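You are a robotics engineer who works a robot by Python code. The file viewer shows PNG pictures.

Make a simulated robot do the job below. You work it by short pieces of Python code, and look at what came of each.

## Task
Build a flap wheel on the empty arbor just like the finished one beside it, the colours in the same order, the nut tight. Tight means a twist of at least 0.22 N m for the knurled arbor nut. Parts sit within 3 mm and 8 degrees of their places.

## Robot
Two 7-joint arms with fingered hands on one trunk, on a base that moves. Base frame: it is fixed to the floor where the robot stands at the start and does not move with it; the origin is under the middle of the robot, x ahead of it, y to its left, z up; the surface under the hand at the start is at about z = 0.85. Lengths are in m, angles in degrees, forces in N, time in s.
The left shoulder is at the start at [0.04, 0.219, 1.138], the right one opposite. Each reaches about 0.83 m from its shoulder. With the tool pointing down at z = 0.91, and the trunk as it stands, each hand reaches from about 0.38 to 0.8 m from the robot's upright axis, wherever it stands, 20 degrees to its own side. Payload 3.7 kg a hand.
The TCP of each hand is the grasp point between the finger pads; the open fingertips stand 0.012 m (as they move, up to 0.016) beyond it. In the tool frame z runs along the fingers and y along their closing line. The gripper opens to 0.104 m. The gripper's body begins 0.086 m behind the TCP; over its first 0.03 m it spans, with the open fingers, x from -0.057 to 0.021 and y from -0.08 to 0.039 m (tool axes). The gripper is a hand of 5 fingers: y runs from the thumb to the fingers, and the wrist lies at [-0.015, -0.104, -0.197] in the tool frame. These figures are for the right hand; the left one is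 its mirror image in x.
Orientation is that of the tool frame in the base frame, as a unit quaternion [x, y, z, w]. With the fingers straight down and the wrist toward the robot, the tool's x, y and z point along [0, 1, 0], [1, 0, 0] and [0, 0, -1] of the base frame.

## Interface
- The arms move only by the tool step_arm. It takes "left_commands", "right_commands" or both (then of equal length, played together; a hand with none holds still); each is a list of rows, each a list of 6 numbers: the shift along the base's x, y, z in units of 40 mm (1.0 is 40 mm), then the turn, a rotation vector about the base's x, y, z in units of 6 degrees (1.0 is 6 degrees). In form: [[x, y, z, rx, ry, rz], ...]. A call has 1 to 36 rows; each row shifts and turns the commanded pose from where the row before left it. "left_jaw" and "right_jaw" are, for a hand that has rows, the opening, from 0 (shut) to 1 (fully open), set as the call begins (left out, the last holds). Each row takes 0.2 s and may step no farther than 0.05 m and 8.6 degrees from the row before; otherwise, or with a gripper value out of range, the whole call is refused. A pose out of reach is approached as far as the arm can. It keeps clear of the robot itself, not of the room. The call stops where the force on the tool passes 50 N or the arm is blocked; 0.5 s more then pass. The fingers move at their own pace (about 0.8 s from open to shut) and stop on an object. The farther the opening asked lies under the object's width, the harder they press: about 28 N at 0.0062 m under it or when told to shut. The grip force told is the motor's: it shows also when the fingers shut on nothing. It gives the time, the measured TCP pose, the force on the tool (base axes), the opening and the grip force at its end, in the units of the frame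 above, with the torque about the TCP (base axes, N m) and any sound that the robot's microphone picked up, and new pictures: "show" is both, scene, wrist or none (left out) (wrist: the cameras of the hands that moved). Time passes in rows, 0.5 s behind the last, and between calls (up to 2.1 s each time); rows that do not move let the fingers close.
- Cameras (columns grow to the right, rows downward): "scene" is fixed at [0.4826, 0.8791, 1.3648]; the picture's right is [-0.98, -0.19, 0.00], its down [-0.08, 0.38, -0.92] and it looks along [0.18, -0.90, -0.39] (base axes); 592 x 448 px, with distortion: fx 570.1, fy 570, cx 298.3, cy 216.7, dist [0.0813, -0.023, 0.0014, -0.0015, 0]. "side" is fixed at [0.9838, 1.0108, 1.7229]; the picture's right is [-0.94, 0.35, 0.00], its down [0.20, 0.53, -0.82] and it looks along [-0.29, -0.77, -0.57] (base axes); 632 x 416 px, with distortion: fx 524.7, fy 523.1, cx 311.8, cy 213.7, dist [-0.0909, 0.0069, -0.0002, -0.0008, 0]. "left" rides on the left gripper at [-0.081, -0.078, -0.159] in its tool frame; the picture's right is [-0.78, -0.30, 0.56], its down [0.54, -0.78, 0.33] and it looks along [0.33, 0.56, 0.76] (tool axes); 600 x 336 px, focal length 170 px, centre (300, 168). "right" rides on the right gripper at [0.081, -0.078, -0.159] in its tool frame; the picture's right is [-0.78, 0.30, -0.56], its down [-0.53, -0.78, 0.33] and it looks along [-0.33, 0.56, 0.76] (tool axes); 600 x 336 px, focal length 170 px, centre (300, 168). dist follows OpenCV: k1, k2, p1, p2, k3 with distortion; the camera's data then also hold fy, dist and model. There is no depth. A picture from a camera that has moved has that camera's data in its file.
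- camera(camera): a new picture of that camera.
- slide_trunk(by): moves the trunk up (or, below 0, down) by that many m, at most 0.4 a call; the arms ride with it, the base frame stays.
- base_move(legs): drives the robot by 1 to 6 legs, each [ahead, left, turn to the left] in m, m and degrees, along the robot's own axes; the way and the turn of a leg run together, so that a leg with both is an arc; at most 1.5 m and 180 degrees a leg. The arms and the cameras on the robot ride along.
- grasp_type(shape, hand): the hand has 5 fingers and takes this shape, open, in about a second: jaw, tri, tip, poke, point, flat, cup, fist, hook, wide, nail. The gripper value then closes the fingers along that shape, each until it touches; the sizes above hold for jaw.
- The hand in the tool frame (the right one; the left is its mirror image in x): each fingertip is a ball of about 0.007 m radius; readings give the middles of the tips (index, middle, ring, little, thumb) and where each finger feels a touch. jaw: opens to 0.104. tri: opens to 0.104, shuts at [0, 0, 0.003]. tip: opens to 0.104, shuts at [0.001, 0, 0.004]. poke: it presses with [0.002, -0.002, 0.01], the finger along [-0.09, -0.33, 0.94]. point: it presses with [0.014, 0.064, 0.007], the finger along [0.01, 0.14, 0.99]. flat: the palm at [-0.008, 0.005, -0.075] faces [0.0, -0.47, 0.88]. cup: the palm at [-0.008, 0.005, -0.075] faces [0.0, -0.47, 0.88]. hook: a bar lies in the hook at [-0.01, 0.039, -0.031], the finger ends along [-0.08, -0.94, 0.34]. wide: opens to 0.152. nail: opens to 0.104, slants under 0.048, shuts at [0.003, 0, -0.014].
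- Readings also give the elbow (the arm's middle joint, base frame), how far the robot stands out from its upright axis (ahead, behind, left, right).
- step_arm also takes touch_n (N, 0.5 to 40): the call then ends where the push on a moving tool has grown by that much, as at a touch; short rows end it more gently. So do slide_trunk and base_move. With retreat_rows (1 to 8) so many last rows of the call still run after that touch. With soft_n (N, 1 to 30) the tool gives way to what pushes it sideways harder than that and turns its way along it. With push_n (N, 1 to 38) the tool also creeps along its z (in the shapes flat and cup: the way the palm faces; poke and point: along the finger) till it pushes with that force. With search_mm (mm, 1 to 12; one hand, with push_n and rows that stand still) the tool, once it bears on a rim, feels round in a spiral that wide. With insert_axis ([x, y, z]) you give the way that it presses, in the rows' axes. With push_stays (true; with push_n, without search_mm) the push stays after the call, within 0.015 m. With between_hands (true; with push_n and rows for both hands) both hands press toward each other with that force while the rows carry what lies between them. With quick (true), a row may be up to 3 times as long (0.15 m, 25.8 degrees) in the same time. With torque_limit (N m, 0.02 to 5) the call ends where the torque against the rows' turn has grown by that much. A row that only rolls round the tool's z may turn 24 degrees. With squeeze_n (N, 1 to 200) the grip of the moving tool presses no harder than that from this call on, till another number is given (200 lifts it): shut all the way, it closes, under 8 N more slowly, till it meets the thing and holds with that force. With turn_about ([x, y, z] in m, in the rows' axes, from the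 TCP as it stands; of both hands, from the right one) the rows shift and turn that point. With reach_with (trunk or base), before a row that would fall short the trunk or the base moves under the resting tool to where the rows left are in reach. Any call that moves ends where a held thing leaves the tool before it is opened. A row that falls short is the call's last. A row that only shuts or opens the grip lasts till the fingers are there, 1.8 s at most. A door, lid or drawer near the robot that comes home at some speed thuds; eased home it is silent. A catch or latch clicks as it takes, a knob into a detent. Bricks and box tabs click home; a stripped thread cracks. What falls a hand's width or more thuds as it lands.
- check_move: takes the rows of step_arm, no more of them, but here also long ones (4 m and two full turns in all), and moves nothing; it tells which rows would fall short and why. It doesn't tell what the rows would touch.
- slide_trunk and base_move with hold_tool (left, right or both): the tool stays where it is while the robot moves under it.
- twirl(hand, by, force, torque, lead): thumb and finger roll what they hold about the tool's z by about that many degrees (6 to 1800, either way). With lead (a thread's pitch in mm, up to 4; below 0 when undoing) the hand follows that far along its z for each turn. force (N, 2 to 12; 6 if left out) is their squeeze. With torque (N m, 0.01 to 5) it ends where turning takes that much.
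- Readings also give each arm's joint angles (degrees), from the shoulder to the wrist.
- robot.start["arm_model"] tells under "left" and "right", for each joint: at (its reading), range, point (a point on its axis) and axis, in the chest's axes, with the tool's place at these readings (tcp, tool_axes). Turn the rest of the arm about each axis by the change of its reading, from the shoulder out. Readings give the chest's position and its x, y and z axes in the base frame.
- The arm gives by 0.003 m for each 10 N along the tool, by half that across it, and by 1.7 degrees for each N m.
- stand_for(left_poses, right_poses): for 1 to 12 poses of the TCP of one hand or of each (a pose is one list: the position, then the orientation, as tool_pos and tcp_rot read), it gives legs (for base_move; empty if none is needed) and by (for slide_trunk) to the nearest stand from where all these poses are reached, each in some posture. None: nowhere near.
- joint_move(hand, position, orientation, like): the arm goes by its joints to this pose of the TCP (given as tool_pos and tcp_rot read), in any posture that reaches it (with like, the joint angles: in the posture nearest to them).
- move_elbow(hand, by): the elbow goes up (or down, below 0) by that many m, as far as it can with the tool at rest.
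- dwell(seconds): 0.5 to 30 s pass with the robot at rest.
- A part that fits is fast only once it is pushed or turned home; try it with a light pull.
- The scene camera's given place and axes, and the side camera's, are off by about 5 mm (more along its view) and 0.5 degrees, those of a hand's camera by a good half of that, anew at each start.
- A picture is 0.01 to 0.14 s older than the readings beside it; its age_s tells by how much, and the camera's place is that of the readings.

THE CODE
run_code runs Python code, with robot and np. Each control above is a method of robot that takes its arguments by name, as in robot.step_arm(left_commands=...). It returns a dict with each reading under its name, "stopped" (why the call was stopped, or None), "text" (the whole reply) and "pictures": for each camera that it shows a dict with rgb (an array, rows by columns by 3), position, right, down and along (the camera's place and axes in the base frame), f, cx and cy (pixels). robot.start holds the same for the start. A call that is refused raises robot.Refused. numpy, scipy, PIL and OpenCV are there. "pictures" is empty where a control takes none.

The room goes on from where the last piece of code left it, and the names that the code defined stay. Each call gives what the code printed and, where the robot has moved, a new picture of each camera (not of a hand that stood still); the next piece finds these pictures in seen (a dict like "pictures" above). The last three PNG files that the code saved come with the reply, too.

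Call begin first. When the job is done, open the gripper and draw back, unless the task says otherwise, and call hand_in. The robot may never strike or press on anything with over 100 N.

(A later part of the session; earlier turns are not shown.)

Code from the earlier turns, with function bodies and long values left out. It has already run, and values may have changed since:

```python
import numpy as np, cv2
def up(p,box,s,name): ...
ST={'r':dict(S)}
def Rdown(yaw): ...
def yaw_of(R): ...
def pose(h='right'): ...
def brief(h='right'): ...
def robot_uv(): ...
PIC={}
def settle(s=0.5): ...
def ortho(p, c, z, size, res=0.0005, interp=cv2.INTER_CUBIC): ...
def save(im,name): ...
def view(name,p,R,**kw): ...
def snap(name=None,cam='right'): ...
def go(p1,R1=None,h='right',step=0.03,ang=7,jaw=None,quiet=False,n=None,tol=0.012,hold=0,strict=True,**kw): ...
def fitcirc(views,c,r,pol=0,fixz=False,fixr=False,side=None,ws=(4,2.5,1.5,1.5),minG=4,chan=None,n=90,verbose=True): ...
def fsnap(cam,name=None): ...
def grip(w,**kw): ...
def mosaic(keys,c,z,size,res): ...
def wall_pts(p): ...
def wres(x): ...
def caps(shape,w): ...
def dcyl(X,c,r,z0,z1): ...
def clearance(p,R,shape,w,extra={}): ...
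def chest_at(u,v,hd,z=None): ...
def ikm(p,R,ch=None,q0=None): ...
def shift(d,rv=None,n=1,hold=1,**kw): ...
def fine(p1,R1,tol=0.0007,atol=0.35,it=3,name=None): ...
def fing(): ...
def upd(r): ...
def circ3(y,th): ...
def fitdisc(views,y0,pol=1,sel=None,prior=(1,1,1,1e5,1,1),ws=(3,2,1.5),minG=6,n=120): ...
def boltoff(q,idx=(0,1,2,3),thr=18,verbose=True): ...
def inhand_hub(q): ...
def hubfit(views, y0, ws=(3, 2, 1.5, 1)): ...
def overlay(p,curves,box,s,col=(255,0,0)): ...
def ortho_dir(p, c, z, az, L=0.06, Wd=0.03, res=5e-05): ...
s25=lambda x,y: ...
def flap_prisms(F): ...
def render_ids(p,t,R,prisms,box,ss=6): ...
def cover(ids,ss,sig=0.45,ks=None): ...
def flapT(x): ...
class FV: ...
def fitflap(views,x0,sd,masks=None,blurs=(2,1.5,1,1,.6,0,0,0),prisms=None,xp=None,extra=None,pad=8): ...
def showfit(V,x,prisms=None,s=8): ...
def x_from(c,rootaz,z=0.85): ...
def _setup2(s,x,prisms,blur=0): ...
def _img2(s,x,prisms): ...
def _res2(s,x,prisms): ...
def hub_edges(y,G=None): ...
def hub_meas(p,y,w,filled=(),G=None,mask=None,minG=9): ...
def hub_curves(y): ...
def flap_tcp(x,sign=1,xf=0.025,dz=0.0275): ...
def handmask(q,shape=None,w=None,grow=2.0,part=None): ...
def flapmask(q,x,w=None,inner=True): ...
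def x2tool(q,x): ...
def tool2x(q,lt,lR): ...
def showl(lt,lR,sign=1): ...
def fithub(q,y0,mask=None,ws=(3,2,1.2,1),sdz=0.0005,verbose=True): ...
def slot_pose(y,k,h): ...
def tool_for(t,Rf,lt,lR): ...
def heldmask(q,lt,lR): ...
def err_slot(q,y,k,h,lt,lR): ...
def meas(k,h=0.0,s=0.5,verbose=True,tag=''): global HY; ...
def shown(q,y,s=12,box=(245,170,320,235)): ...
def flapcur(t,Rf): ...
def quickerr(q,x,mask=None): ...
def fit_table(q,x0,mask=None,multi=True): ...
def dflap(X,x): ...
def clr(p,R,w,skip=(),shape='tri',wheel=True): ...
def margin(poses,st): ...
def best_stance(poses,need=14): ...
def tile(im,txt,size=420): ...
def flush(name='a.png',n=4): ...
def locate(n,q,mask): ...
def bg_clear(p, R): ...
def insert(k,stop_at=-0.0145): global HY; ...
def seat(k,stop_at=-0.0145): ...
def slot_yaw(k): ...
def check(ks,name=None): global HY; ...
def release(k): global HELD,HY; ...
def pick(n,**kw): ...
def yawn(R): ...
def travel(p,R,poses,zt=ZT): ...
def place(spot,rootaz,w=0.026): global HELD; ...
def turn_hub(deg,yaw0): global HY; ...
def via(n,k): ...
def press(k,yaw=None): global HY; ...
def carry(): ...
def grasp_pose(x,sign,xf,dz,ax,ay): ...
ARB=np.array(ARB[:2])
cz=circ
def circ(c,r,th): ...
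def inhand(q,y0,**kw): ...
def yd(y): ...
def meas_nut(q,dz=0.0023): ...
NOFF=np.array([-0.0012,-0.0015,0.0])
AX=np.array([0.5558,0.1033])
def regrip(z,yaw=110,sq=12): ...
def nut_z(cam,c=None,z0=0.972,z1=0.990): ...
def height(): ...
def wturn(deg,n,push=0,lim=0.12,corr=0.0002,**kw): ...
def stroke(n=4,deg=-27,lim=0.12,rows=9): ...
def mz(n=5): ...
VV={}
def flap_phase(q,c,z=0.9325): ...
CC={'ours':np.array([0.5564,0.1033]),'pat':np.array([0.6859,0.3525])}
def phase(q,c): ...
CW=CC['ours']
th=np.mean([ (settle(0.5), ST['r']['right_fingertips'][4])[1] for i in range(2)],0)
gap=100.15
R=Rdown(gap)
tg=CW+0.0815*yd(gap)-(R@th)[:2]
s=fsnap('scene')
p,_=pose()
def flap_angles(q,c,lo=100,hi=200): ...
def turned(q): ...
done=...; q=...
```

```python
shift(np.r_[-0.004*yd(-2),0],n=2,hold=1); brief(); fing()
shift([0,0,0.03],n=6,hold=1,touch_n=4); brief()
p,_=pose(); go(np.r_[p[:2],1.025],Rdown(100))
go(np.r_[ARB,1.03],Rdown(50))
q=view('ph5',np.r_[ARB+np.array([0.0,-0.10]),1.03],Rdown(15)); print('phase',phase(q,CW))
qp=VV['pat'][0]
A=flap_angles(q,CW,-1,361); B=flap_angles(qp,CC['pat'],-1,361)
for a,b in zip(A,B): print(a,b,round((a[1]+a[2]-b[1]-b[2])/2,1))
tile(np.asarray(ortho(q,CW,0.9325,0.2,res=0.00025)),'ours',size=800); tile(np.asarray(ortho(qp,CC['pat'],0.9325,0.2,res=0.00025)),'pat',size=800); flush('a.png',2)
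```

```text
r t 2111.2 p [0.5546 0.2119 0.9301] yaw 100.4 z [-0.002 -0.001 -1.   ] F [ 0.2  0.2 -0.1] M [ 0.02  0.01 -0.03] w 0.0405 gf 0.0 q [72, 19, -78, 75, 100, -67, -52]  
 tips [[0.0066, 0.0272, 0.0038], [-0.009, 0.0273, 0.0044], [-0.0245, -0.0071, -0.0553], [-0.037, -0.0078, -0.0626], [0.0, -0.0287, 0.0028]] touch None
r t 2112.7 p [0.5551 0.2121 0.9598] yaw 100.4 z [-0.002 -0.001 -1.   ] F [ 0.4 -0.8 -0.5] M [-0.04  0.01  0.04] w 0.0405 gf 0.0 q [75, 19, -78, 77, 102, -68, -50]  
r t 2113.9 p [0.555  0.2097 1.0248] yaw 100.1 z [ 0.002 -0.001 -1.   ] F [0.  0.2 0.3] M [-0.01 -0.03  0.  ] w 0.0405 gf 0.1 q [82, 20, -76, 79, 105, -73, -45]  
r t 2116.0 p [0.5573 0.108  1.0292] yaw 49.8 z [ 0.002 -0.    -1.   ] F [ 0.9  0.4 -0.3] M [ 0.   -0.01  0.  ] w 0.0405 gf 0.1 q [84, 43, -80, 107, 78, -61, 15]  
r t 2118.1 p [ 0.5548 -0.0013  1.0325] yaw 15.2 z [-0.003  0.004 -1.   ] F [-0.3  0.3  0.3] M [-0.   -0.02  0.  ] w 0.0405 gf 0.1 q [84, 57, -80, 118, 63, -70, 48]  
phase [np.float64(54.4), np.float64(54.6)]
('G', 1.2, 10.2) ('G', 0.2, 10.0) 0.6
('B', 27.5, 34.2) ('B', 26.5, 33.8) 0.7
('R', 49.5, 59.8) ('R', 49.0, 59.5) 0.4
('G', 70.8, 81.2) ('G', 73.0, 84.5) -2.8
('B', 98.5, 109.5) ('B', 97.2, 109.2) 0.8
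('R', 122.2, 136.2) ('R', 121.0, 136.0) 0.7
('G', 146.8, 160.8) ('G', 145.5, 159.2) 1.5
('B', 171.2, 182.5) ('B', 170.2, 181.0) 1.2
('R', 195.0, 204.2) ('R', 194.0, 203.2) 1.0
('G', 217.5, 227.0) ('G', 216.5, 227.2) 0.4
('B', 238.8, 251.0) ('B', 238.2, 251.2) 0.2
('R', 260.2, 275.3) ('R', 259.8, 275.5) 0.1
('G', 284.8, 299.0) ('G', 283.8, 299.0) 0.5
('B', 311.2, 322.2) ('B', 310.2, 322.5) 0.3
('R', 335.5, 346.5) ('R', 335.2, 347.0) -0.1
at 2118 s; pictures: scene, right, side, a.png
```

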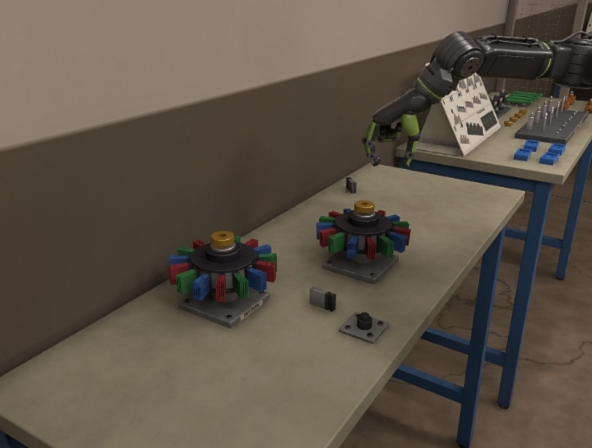

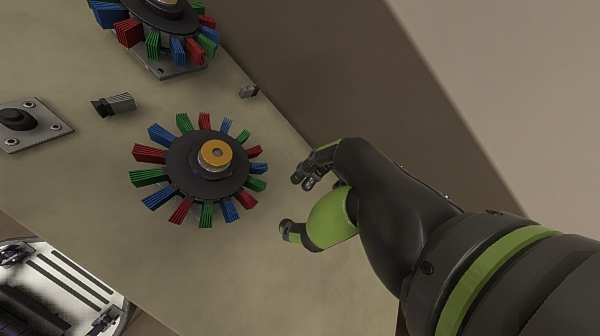

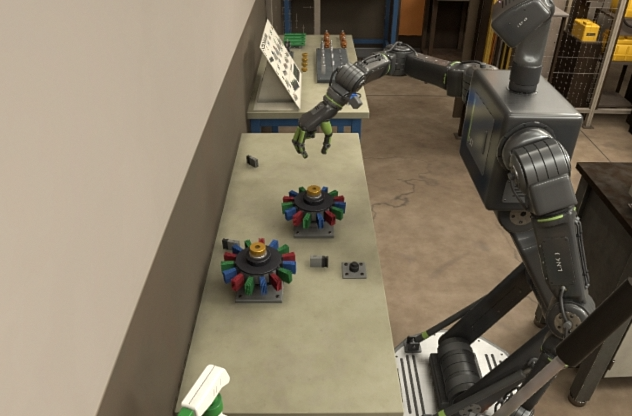

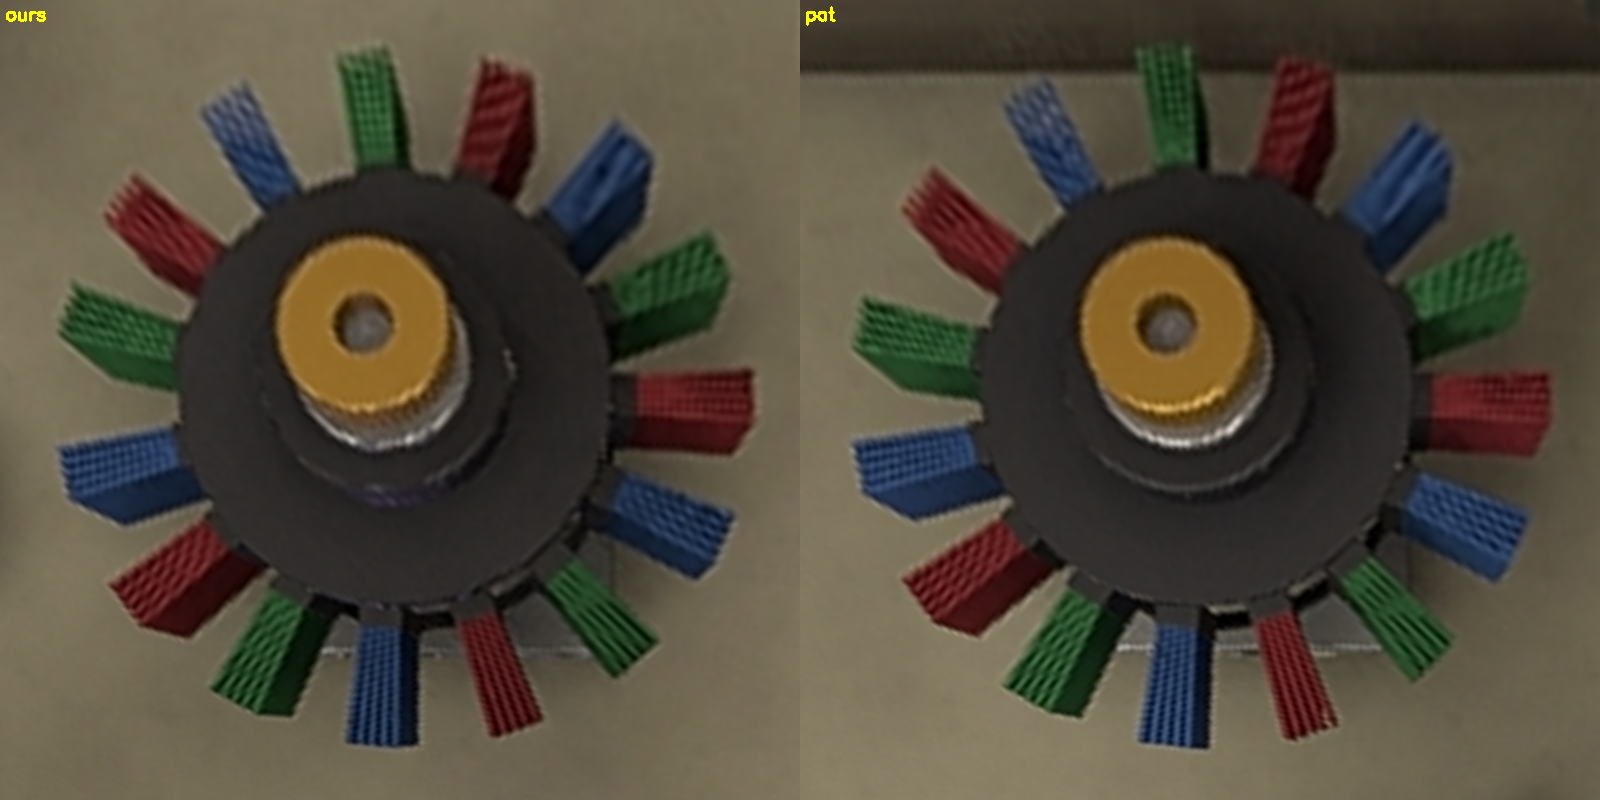

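```python
grip(0.03); settle(0.5)
th=np.array(ST['r']['right_fingertips'][4]); print('thumb',th)
ga=65.2; R=Rdown(92)
for g in (ga,ga+5):
    tg=CW+0.088*yd(g)-(R@th)[:2]
    print(g,tg,margin([(np.r_[tg,0.933],R)],tuple(robot_uv())), clr(np.r_[tg,0.933],R,0.03,wheel=False))
tg=CW+0.088*yd(ga)-(R@th)[:2]
go(np.r_[tg,1.025],R)
go(np.r_[tg,0.956],R,step=0.015)
q=fine(np.r_[tg,0.951],R,name='ph6',tol=0.0006); brief()
print(flap_angles(q,CW,20,170))
tp=q['tp']; tc=tp+q['tR']@th; print('thumb at',np.hypot(*(tc[:2]-CW)),np.degrees(np.arctan2(*(tc[:2]-CW)[::-1])))
save(overlay(q,[cz(tc,0.9325,0.0075)],(200,170,360,310),8),'a.png')
```

```text
thumb [-0.0007 -0.0231  0.0035]
65.2 [0.5918 0.2062] 39.96056673573045 (41.7, 'pat')
70.2 [0.5847 0.2092] 40.52332389396454 (44.0, 'pat')
r t 2122.5 p [0.5909 0.2073 1.0234] yaw 92.2 z [-0.001  0.004 -1.   ] F [-0.2  0.7  0.6] M [ 0.02 -0.05 -0.01] w 0.0289 gf 0.0 q [82, 18, -76, 72, 104, -71, -43]  
r t 2124.7 p [0.5916 0.2073 0.9568] yaw 91.7 z [ 0.002 -0.008 -1.   ] F [ 0.2  0.5 -0.6] M [-0.   -0.05  0.01] w 0.0289 gf 0.1 q [76, 18, -78, 70, 101, -65, -46]  
r t 2128.2 p [0.5933 0.2059 0.9501] yaw 92.1 z [ 0.002  0.    -1.   ] F [-0.5 -0.1 -0.5] M [ 0.01 -0.02 -0.02] w 0.0289 gf 0.1 q [75, 18, -78, 70, 101, -65, -48]  
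[('B', 26.5, 36.5), ('R', 50.3, 61.3), ('G', 71.0, 82.0), ('B', 98.3, 108.5), ('R', 122.0, 131.8), ('G', 146.0, 154.8)]
thumb at 0.08878832027437104 64.27559417492046
at 2128 s; pictures: scene, right, side, a.png
```

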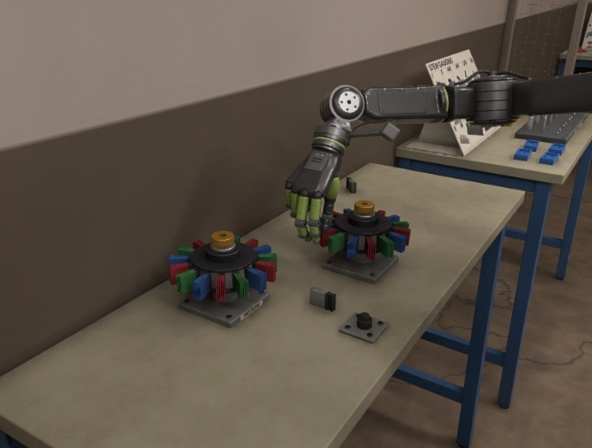

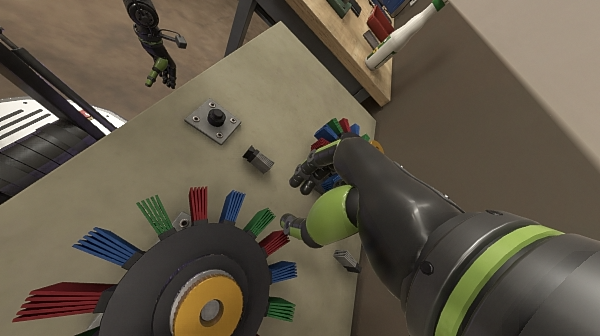

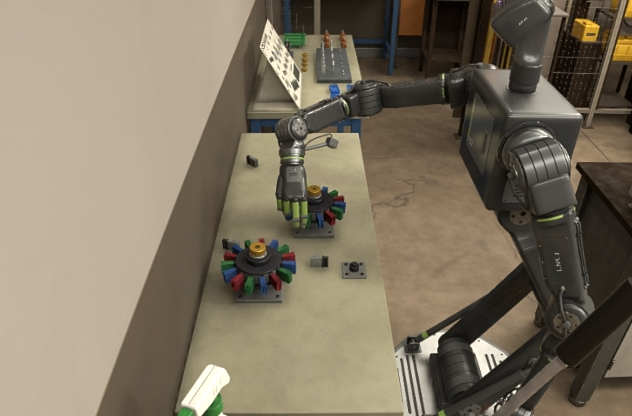

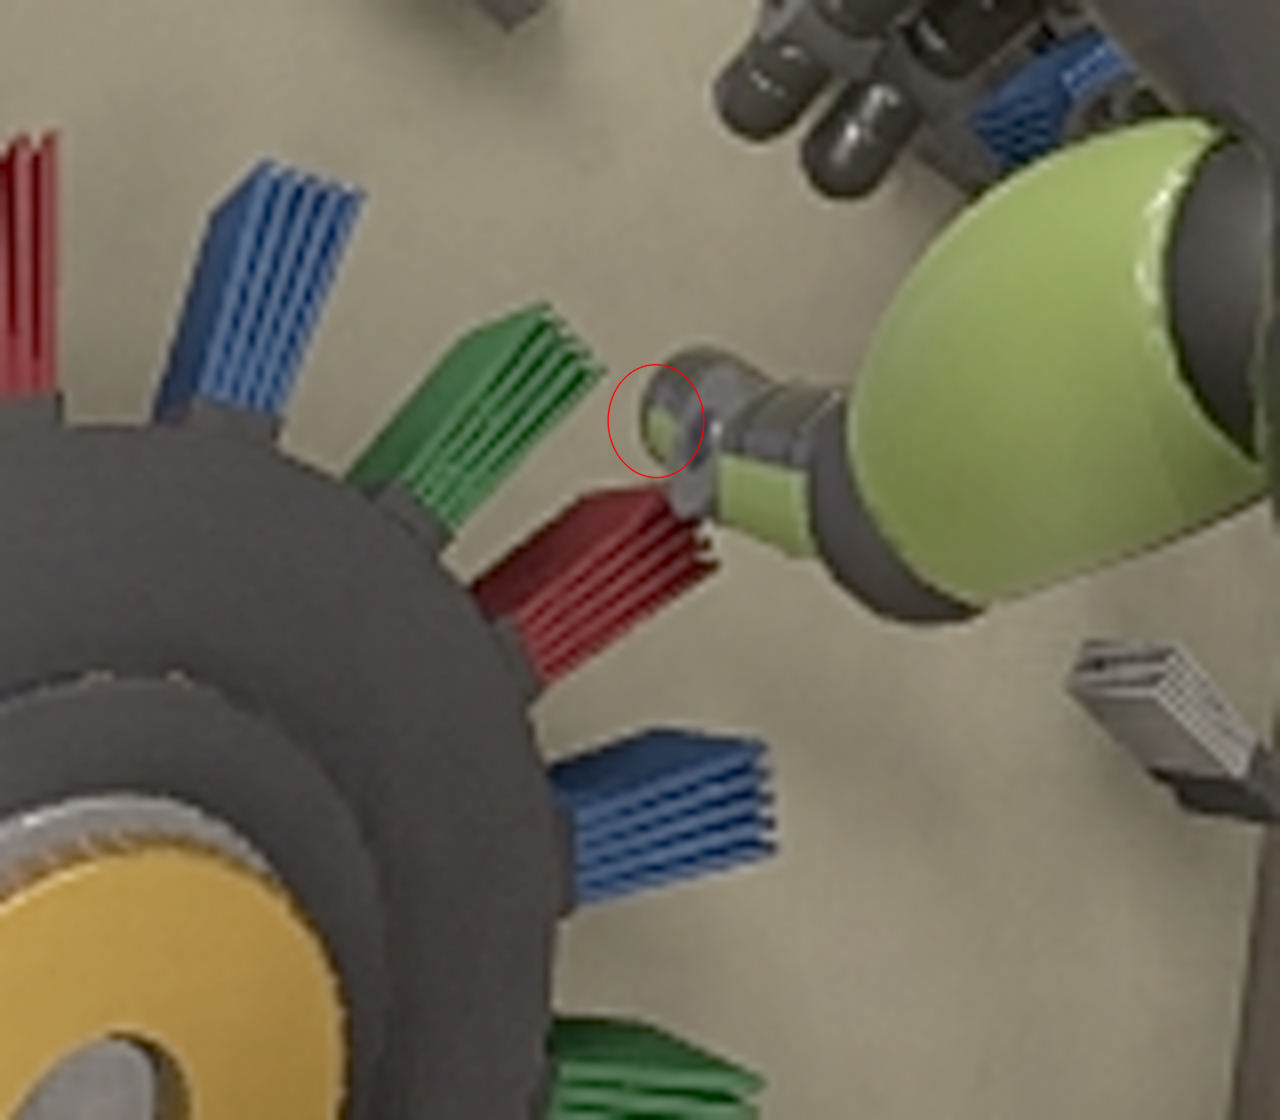

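```python
def thumb_pol(q):
    tc=q['tp']+q['tR']@th; return round(float(np.hypot(*(tc[:2]-CW))),4),round(float(np.degrees(np.arctan2(*(tc[:2]-CW)[::-1]))),1),round(float(tc[2]),4)
tg=CW+0.087*yd(65.6)-(R@th)[:2]
p,_=pose(); shift(np.r_[tg-p[:2],0.929-p[2]],n=12,hold=1,touch_n=2.5); brief(); fing()
def green_err(q):
    fa=flap_angles(q,CW,62,170); g=[f for f in fa if f[0]=='G'][0]; o=[f[1]-24*k for k,f in enumerate(fa)][1:4]
    print(fa,thumb_pol(q)); return float(np.mean(o)-g[1])
q=snap('ph7'); e=green_err(q); print('err',e)
if not ST['r'].get('stopped'):
    for i in range(7):
        if e<0.5: break
        d=min(0.002,max(0.001,np.radians(e)*0.08))
        shift(np.r_[d*yd(68+90),0],n=2,hold=1,touch_n=3); brief()
        q=snap('ph8'); e=green_err(q); print('err',round(e,2))
        if ST['r'].get('stopped'): break
fing()
save(overlay(q,[],(200,170,360,310),8),'a.png')
```

```text
r t 2131.0 p [0.5905 0.2052 0.9289] yaw 92.1 z [ 0.  0. -1.] F [ 0.1 -0.5 -0.4] M [-0.03 -0.   -0.06] w 0.0289 gf 0.0 q [73, 18, -78, 70, 100, -64, -49]  
 tips [[0.0073, 0.022, 0.0052], [-0.0088, 0.0224, 0.0043], [-0.0245, -0.0071, -0.0553], [-0.0361, -0.0081, -0.0609], [-0.0007, -0.0231, 0.0035]] touch None
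[('G', 70.2, 82.8), ('B', 98.5, 108.8), ('R', 122.5, 132.5), ('G', 146.8, 155.5)] (0.0858, 65.7, 0.9257)
err 4.400000000000006
r t 2131.8 p [0.59   0.206  0.9288] yaw 92.1 z [ 0.002  0.    -1.   ] F [-0.1  0.9  0. ] M [ 0.01 -0.02  0.01] w 0.0289 gf 0.2 q [73, 18, -78, 70, 100, -63, -49]  
[('G', 71.2, 83.5), ('B', 97.8, 108.0), ('R', 121.8, 132.0), ('G', 146.2, 155.0)] (0.0865, 66.3, 0.926)
err 2.73
r t 2132.6 p [0.586  0.2054 0.9292] yaw 92.1 z [ 0.002  0.    -1.   ] F [ 0.2 -0.5 -0.1] M [0.01 0.   0.02] w 0.0289 gf 0.1 q [73, 18, -79, 71, 99, -63, -48]  
[('G', 73.0, 85.8), ('B', 98.3, 108.8), ('R', 122.5, 133.0), ('G', 146.8, 155.5)] (0.085, 68.6, 0.9257)
err 1.53
r t 2133.4 p [0.5845 0.2057 0.9311] yaw 92.2 z [ 0.002  0.    -1.   ] F [-0.2 -1.2 -0.5] M [ 0.02 -0.   -0.02] w 0.0289 gf 0.1 q [73, 18, -79, 71, 99, -63, -48]  
[('G', 74.0, 86.8), ('B', 98.5, 109.0), ('R', 122.8, 133.2), ('G', 147.0, 155.8)] (0.0851, 69.8, 0.9274)
err 0.77
r t 2134.2 p [0.5835 0.2073 0.9296] yaw 92.1 z [ 0.002  0.    -1.   ] F [ 0.5 -0.2 -0.1] M [ 0.    0.   -0.02] w 0.0289 gf 0.0 q [73, 18, -79, 72, 99, -63, -47]  
[('G', 74.8, 87.5), ('B', 98.8, 109.5), ('R', 122.5, 133.2), ('G', 146.5, 155.2)] (0.0855, 70.4, 0.9266)
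err -0.2
 tips [[0.0073, 0.022, 0.0052], [-0.0088, 0.0224, 0.0043], [-0.0245, -0.0071, -0.0553], [-0.0361, -0.0081, -0.0609], [-0.0007, -0.0231, 0.0035]] touch None
at 2134 s; pictures: scene, right, side, a.png
```

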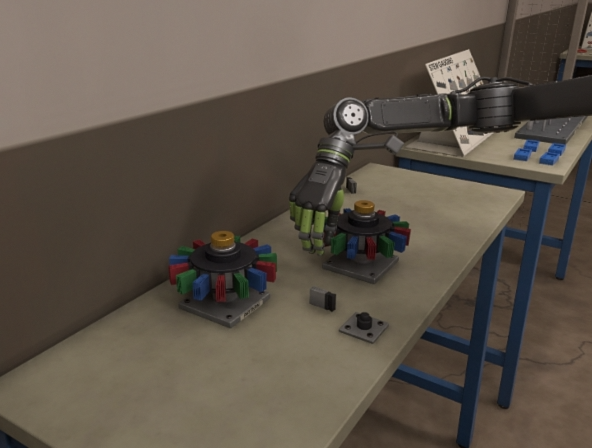

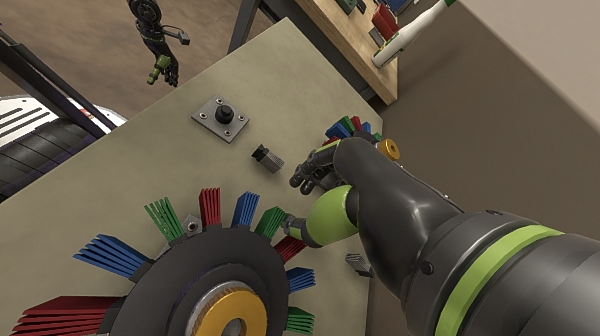

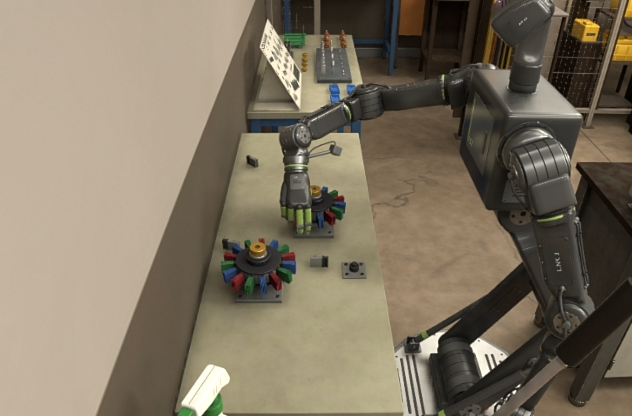

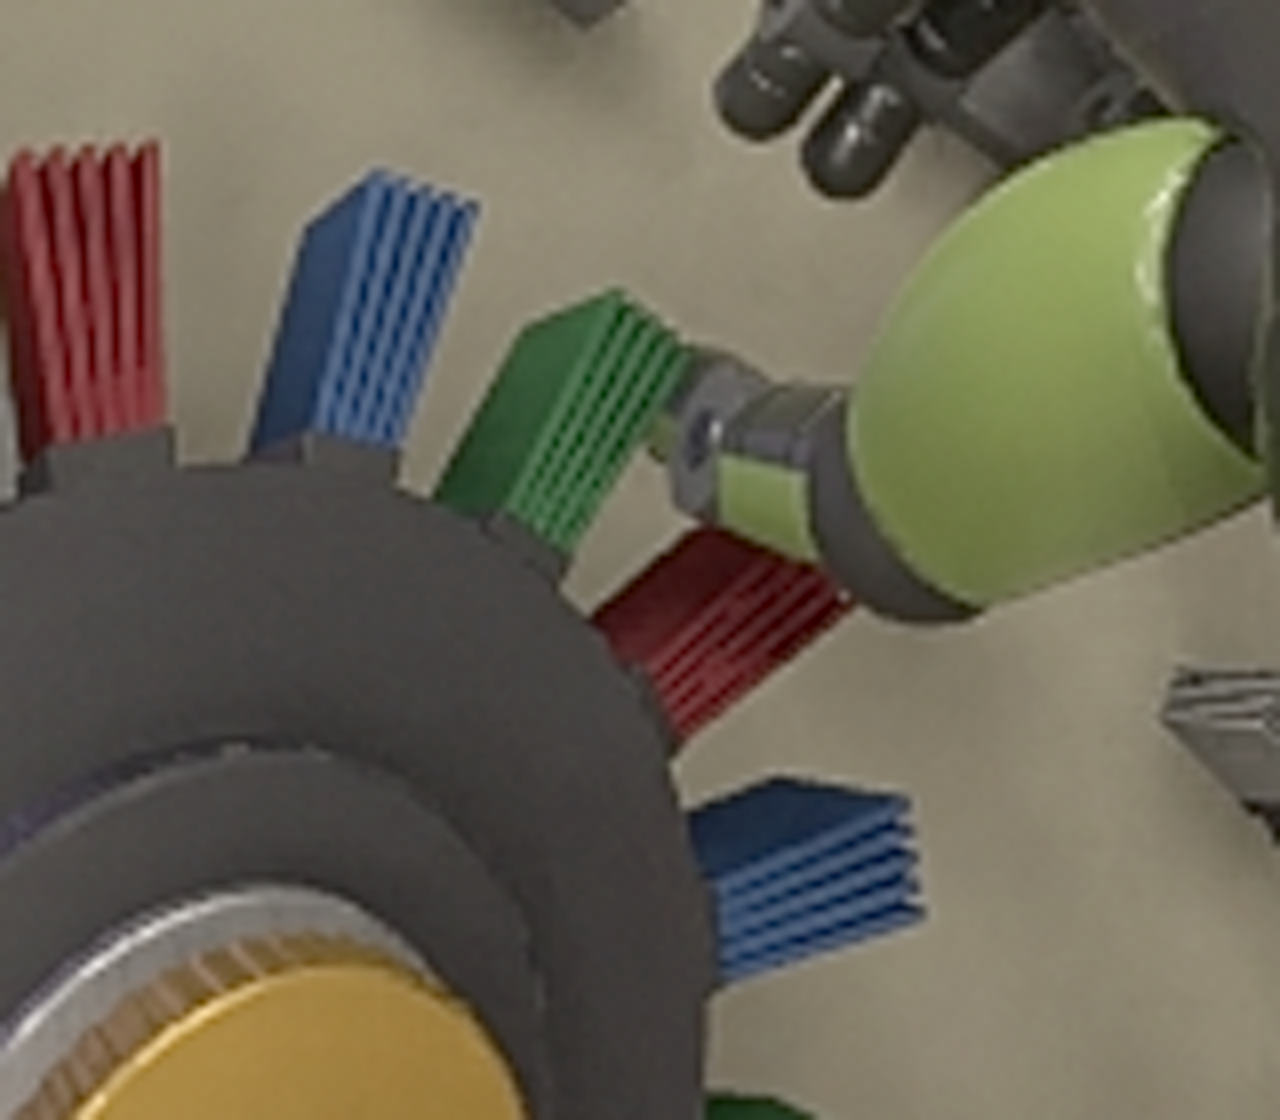

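```python
shift(np.r_[0.008*yd(67)-0.003*yd(158),0],n=4,hold=1); brief()
shift([0,0,0.03],n=5,hold=1,touch_n=4); brief()
p,_=pose(); go(np.r_[p[:2],1.025],Rdown(92))
grip(0.05)
go(np.r_[ARB,1.03],Rdown(50))
def check(name):
    q=view(name,np.r_[ARB+np.array([0.0,-0.10]),1.03],Rdown(15)); print('phase',phase(q,CW))
    A=flap_angles(q,CW,-1,361)
    print([(a[0]+b[0],round((a[1]+a[2]-b[1]-b[2])/2,1)) for a,b in zip(A,B)])
    tile(np.asarray(ortho(q,CW,0.9325,0.2,res=0.00025)),'ours',size=800); tile(np.asarray(ortho(qp,CC['pat'],0.9325,0.2,res=0.00025)),'pat',size=800); flush('a.png',2)
check('ph9')
```

```text
r t 2135.4 p [0.5895 0.213  0.9294] yaw 92.1 z [ 0.  0. -1.] F [-0.4 -0.  -0.7] M [ 0.02 -0.02  0.01] w 0.0289 gf 0.0 q [73, 17, -78, 69, 99, -64, -48]  
r t 2137.0 p [0.5902 0.2141 0.9601] yaw 92.1 z [ 0.002  0.    -1.   ] F [-0.2 -0.2 -0.7] M [-0.01 -0.    0.  ] w 0.0289 gf 0.0 q [76, 17, -78, 71, 101, -65, -46]  
r t 2138.1 p [0.5896 0.2138 1.0263] yaw 92.1 z [ 0.002  0.    -1.   ] F [0.3 0.3 0.7] M [-0.03  0.03  0.  ] w 0.0289 gf 0.0 q [82, 17, -75, 72, 103, -71, -42]  
r t 2141.4 p [0.5581 0.1029 1.0267] yaw 49.8 z [ 0.001  0.008 -1.   ] F [ 0.4  0.7 -0.5] M [0.01 0.01 0.  ] w 0.0479 gf 0.1 q [84, 44, -82, 107, 79, -59, 15]  
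r t 2143.5 p [0.5555 0.0019 1.0326] yaw 15.1 z [-0.01  -0.002 -1.   ] F [ 0.3 -1.1 -0.8] M [-0.02 -0.04  0.01] w 0.0479 gf 0.0 q [86, 56, -82, 118, 63, -70, 50]  
phase [np.float64(54.3), np.float64(54.4)]
[('GG', 0.3), ('BB', 0.5), ('RR', 0.2), ('GG', 1.8), ('BB', 0.8), ('RR', 1.2), ('GG', 1.8), ('BB', 1.6), ('RR', 1.1), ('GG', 0.5), ('BB', 0.2), ('RR', -0.0), ('GG', -0.0), ('BB', -0.5), ('RR', -0.7)]
at 2143 s; pictures: scene, right, side, a.png
```

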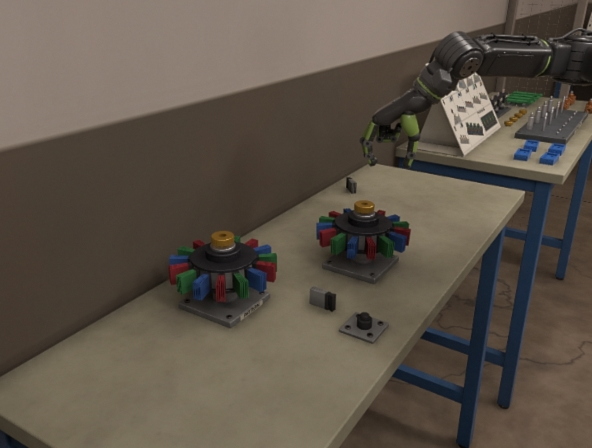

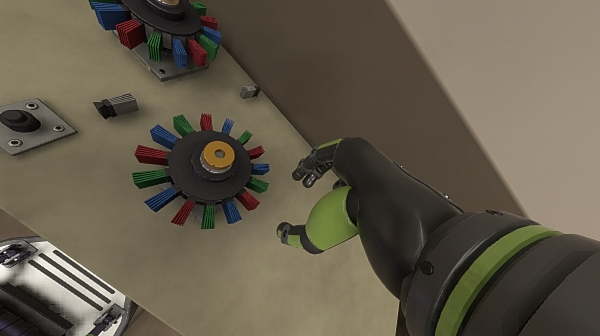

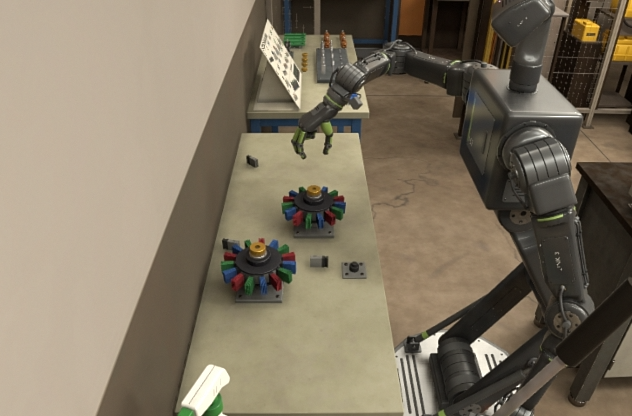

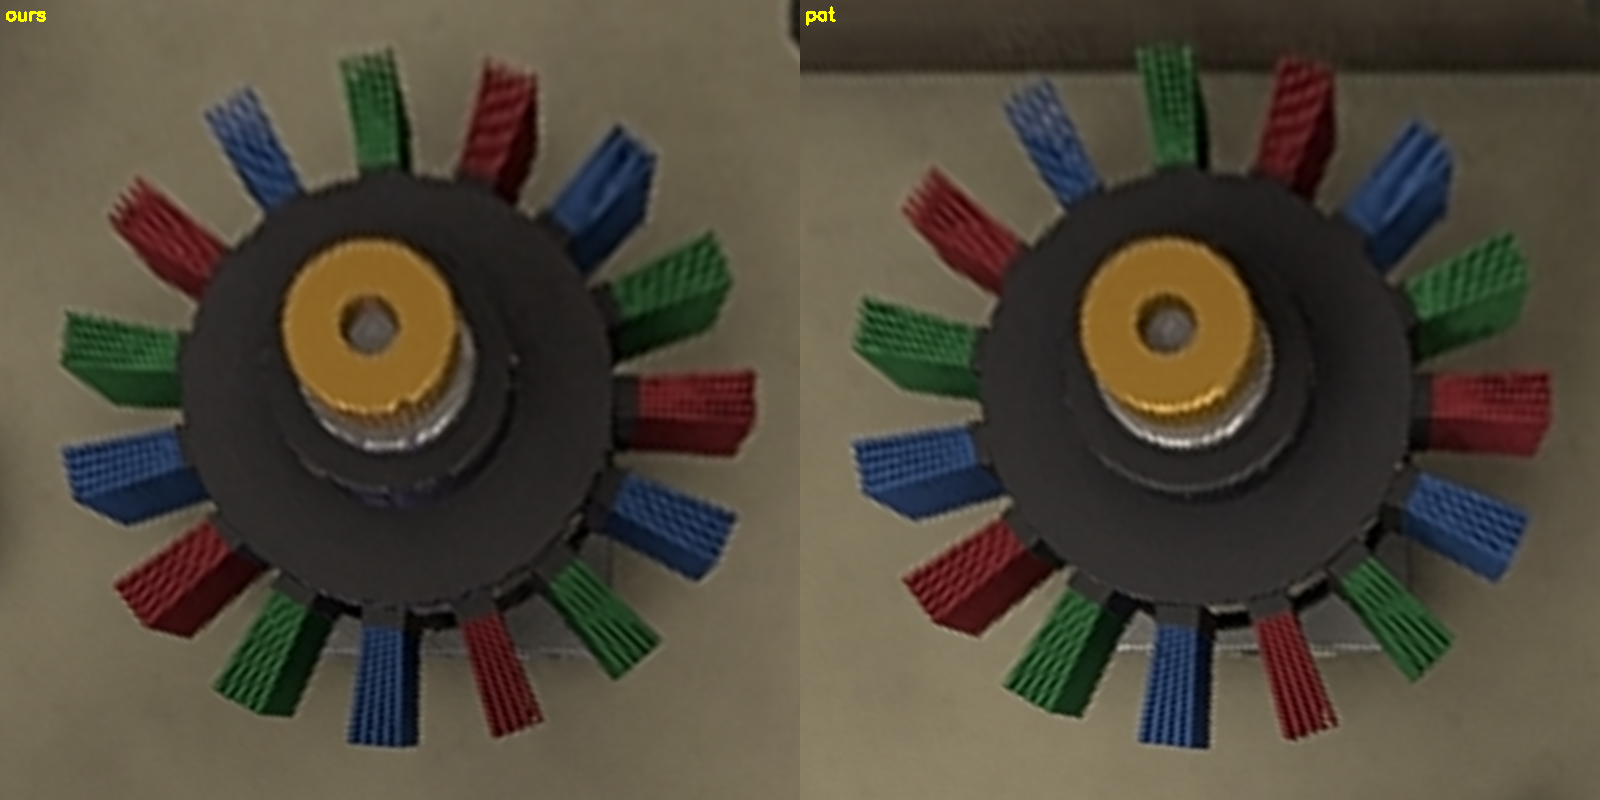

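```python
R=Rdown(110); tg=AX-(R@NOFF)[:2]
go(np.r_[tg,1.025],R)
go(np.r_[tg,0.998],R)
q=fine(np.r_[tg,0.997],R,name='lo1'); print(q['tp'],fitcirc([q],np.r_[ARB,0.976],0.0061,fixz=True,verbose=False))
p,_=pose(); shift(np.r_[tg-p[:2],0.976-p[2]],n=8,hold=1,touch_n=3); brief()
assert not ST['r'].get('stopped')
q=regrip(0.9752,yaw=110,sq=28); settle(1.0); fing()
y0=yaw_of(pose()[1])
st=stroke(n=4,deg=-18,lim=0.10,rows=9); print(st)
m,F=mz(3); print('turned %.1f torque %.3f'%(y0-yaw_of(pose()[1]),m))
if st:
    for i in range(14):
        wturn(-3 if m<0.26 else -2,2,lim=None,corr=0.0001)
        m,F=mz(4); print('   turned %.1f torque %.3f'%(y0-yaw_of(pose()[1]),m))
        if m>0.345: break
fing()
```

```text
r t 2146.8 p [0.5525 0.1044 1.0238] yaw 110.1 z [-0.003  0.007 -1.   ] F [ 0.1  1.4 -0.1] M [0.02 0.02 0.04] w 0.0479 gf 0.0 q [81, 32, -76, 79, 114, -82, -64]  
r t 2147.4 p [0.5534 0.1035 0.9966] yaw 110.1 z [ 0.004 -0.005 -1.   ] F [ 0.4 -0.  -0.6] M [ 0.01  0.04 -0.02] w 0.0479 gf 0.0 q [79, 32, -76, 79, 112, -80, -66]  
[0.5561 0.1044 0.9954] [0.5568 0.1029 0.976  0.0062]
r t 2152.9 p [0.5547 0.1045 0.9791] yaw 109.4 z [ 0.002 -0.006 -1.   ] F [ 0.4 -0.1 -0.2] M [ 0.01 -0.01  0.  ] w 0.0479 gf 0.1 q [78, 32, -78, 79, 112, -78, -67]  
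r t 2158.5 p [0.5558 0.1046 0.9753] yaw 110.0 z [ 0.004 -0.    -1.   ] F [-1.1 -1.4 -0.5] M [-0.02 -0.02 -0.05] w 0.025 gf 25.6 q [77, 32, -77, 79, 112, -78, -68]  
 tips [[0.0088, 0.0178, 0.0046], [-0.0106, 0.0191, 0.0045], [-0.0258, -0.005, -0.065], [-0.0364, -0.0055, -0.0693], [-0.0003, -0.0229, 0.0025]] touch [[0.0088, 0.0144, 0.0041], [-0.009, 0.015, 0.004], None, None, [-0.0008, -0.0187, 0.0034]]
r t 2161.7 p [0.5551 0.1052 0.9756] yaw 92.1 z [ 0.005  0.005 -1.   ] F [-1.7 -1.2  0.1] M [-0.    0.03  0.06] w 0.0223 gf 27.9 q [78, 38, -80, 88, 107, -66, -48]  
r t 2164.4 p [0.5556 0.1053 0.976 ] yaw 74.2 z [ 0.004  0.    -1.   ] F [-1.8 -1.3 -1.7] M [0.01 0.04 0.04] w 0.0218 gf 27.6 q [78, 41, -82, 97, 95, -57, -24]  
r t 2167.0 p [0.556  0.1056 0.9761] yaw 56.5 z [ 0.004 -0.004 -1.   ] F [-0.5  0.  -2.3] M [0.   0.   0.16] w 0.0218 gf 28.2 q [80, 43, -85, 105, 79, -53, 5]  
torque
turned 53.8 torque 0.131
r t 2169.3 p [0.5563 0.1051 0.9751] yaw 53.6 z [ 0.002 -0.002 -1.   ] F [-0.6  1.  -1.5] M [ 0.03 -0.01  0.14] w 0.022 gf 28.2 q [80, 43, -86, 106, 76, -53, 10]  
   turned 56.7 torque 0.160
r t 2172.0 p [0.5565 0.1051 0.975 ] yaw 50.5 z [ 0.006 -0.001 -1.   ] F [-0.9 -0.4  0.7] M [0.   0.02 0.21] w 0.022 gf 28.2 q [80, 44, -86, 107, 73, -54, 15]  
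   turned 59.5 torque 0.211
r t 2174.8 p [0.5566 0.1052 0.975 ] yaw 47.6 z [ 0.003 -0.005 -1.   ] F [-0.8 -0.5  0. ] M [-0.04  0.01  0.29] w 0.0221 gf 28.2 q [80, 43, -86, 108, 70, -55, 20]  
   turned 62.6 torque 0.229
r t 2177.6 p [0.5556 0.1063 0.9747] yaw 44.8 z [-0.001 -0.004 -1.   ] F [-3.2 -0.7 -0.3] M [-0.    0.01  0.25] w 0.0219 gf 28.4 q [80, 43, -86, 109, 68, -56, 25]  
   turned 65.6 torque 0.204
r t 2180.3 p [0.5564 0.1051 0.9755] yaw 41.5 z [-0.001 -0.004 -1.   ] F [-1.  -1.1 -1.1] M [-0.   -0.02  0.23] w 0.0218 gf 28.3 q [80, 43, -85, 110, 65, -57, 29]  
   turned 68.4 torque 0.264
r t 2183.0 p [0.5563 0.1055 0.9755] yaw 39.8 z [-0.002 -0.001 -1.   ] F [-0.5  0.4  0.2] M [ 0.05 -0.01  0.27] w 0.0217 gf 27.6 q [80, 43, -85, 110, 63, -58, 32]  
   turned 70.2 torque 0.270
r t 2185.8 p [0.5566 0.1054 0.9755] yaw 37.8 z [-0.002 -0.006 -1.   ] F [-0.9  1.8 -1. ] M [ 0.02 -0.02  0.32] w 0.0217 gf 28.0 q [79, 43, -85, 111, 61, -59, 35]  
   turned 72.5 torque 0.322
r t 2188.6 p [0.5565 0.1056 0.9755] yaw 35.7 z [ 0.001 -0.004 -1.   ] F [-0.3  0.4 -0.3] M [-0.    0.04  0.32] w 0.0217 gf 27.9 q [79, 42, -85, 111, 60, -60, 38]  
   turned 74.7 torque 0.278
r t 2191.3 p [0.5566 0.1056 0.9764] yaw 33.4 z [-0.001 -0.002 -1.   ] F [ 1.1 -0.2 -0.1] M [0.02 0.02 0.35] w 0.0219 gf 27.5 q [79, 42, -85, 112, 58, -61, 41]  
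   turned 76.8 torque 0.317
r t 2194.0 p [0.5566 0.1056 0.9764] yaw 31.8 z [-0.005 -0.003 -1.   ] F [-0.  -0.4 -0.1] M [ 0.03 -0.01  0.36] w 0.0219 gf 27.6 q [79, 42, -85, 112, 57, -62, 43]  
   turned 78.4 torque 0.278
r t 2196.8 p [0.5611 0.1122 0.9765] yaw 31.8 z [ 0.008  0.004 -1.   ] F [10.1  8.6 -0.9] M [0.08 0.01 0.13] w 0.0088 gf 28.1 q [79, 41, -85, 112, 56, -62, 44] STOP stopped in row 2 (right hand): the held thing left the tool; the commanded pose is now the measured one
   turned 78.6 torque 0.057
r t 2199.5 p [0.5649 0.1118 0.9797] yaw 28.7 z [ 0.018  0.008 -1.   ] F [12.6  6.5  0. ] M [ 0.07 -0.04  0.08] w 0.0 gf 28.3 q [79, 41, -84, 112, 54, -64, 48]  
   turned 81.7 torque 0.072
r t 2202.3 p [0.566  0.113  0.9788] yaw 25.6 z [ 0.013  0.006 -1.   ] F [11.9  7.1 -1.6] M [ 0.03 -0.02  0.1 ] w 0.0 gf 28.1 q [79, 40, -84, 112, 53, -66, 51]  
   turned 84.6 torque 0.076
r t 2205.1 p [0.5664 0.1133 0.9786] yaw 22.5 z [ 0.013  0.001 -1.   ] F [11.3  4.9 -1.5] M [ 0.04 -0.07  0.11] w 0.0 gf 28.0 q [78, 39, -84, 112, 51, -68, 55]  
   turned 87.8 torque 0.104
 tips [[0.0088, 0.0102, 0.0055], [-0.0083, 0.0074, 0.0054], [-0.0249, -0.0034, -0.0664], [-0.0366, -0.0049, -0.0701], [0.0027, 0.007, -0.0036]] touch [None, [-0.0062, 0.0041, 0.0057], None, None, None]
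at 2207 s; pictures: scene, right, side
```

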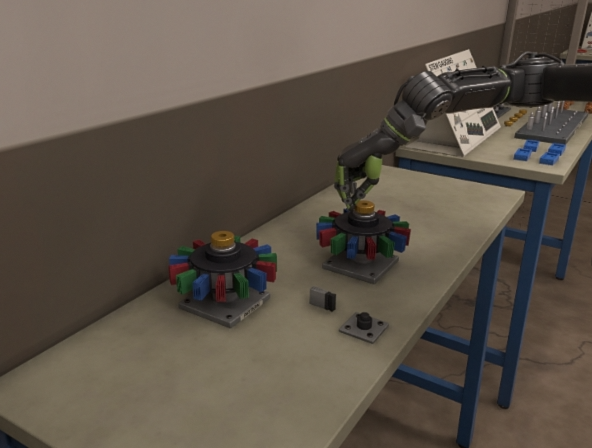

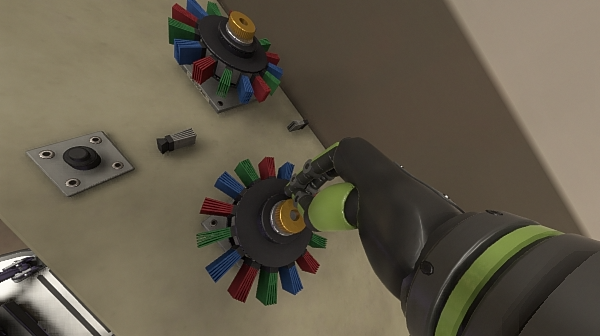

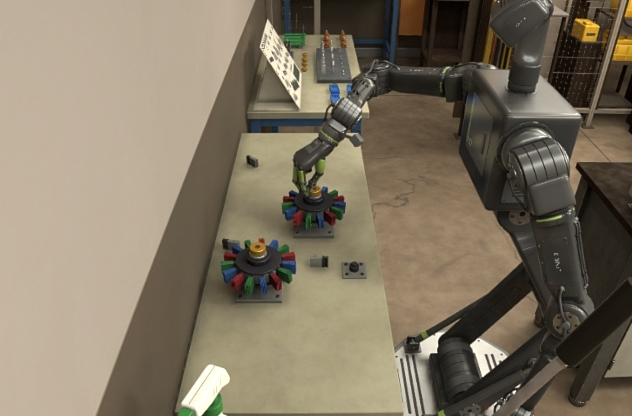

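```python
q=snap('sl0'); up(q,(250,165,340,255),11,'a.png')
shift([0.003,0.0015,0.002],n=2,hold=1); brief(); fing()
shift([0.001,0.0005,0.02],n=8,hold=1); brief(); fing()
grip(0.05); settle(0.5); brief(); fing()
print([k for k in ST['r'] if 'sound' in k.lower() or 'mic' in k.lower() or 'hear' in k.lower()])
q=snap('sl1'); up(q,(200,130,360,290),7,'b.png')
```

```text
r t 2208.0 p [0.5695 0.115  0.9785] yaw 22.6 z [ 0.007  0.001 -1.   ] F [ 8.4  4.6 -2.4] M [0.04 0.   0.04] w 0.0 gf 28.2 q [79, 38, -84, 111, 51, -68, 54]  
 tips [[0.0098, 0.0078, 0.005], [-0.0087, 0.0058, 0.0036], [-0.0249, -0.0034, -0.0664], [-0.0366, -0.0049, -0.0701], [0.002, 0.0066, -0.0045]] touch [None, [-0.0044, 0.0033, 0.003], None, None, None]
r t 2210.5 p [0.5661 0.1139 0.9979] yaw 22.3 z [ 0.006 -0.002 -1.   ] F [-0.6 -0.   0.5] M [ 0.02 -0.02  0.  ] w 0.0 gf 28.1 q [80, 38, -83, 112, 54, -71, 54]  
 tips [[0.0103, 0.0054, 0.0046], [-0.0099, -0.0064, -0.0012], [-0.0249, -0.0034, -0.0664], [-0.0366, -0.0049, -0.0701], [0.0014, 0.0073, -0.0022]] touch None
r t 2212.4 p [0.5661 0.1139 0.9978] yaw 22.5 z [ 0.006 -0.002 -1.   ] F [ 0.  -0.4 -0.4] M [ 0.03 -0.01 -0.03] w 0.0499 gf 0.0 q [80, 38, -83, 112, 54, -71, 54]  
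 tips [[0.0091, 0.0325, 0.004], [-0.0079, 0.0312, 0.0042], [-0.0253, -0.0069, -0.0554], [-0.036, -0.0078, -0.0625], [-0.0001, -0.0329, 0.0028]] touch None
[]
at 2212 s; pictures: scene, right, side, a.png, b.png
```

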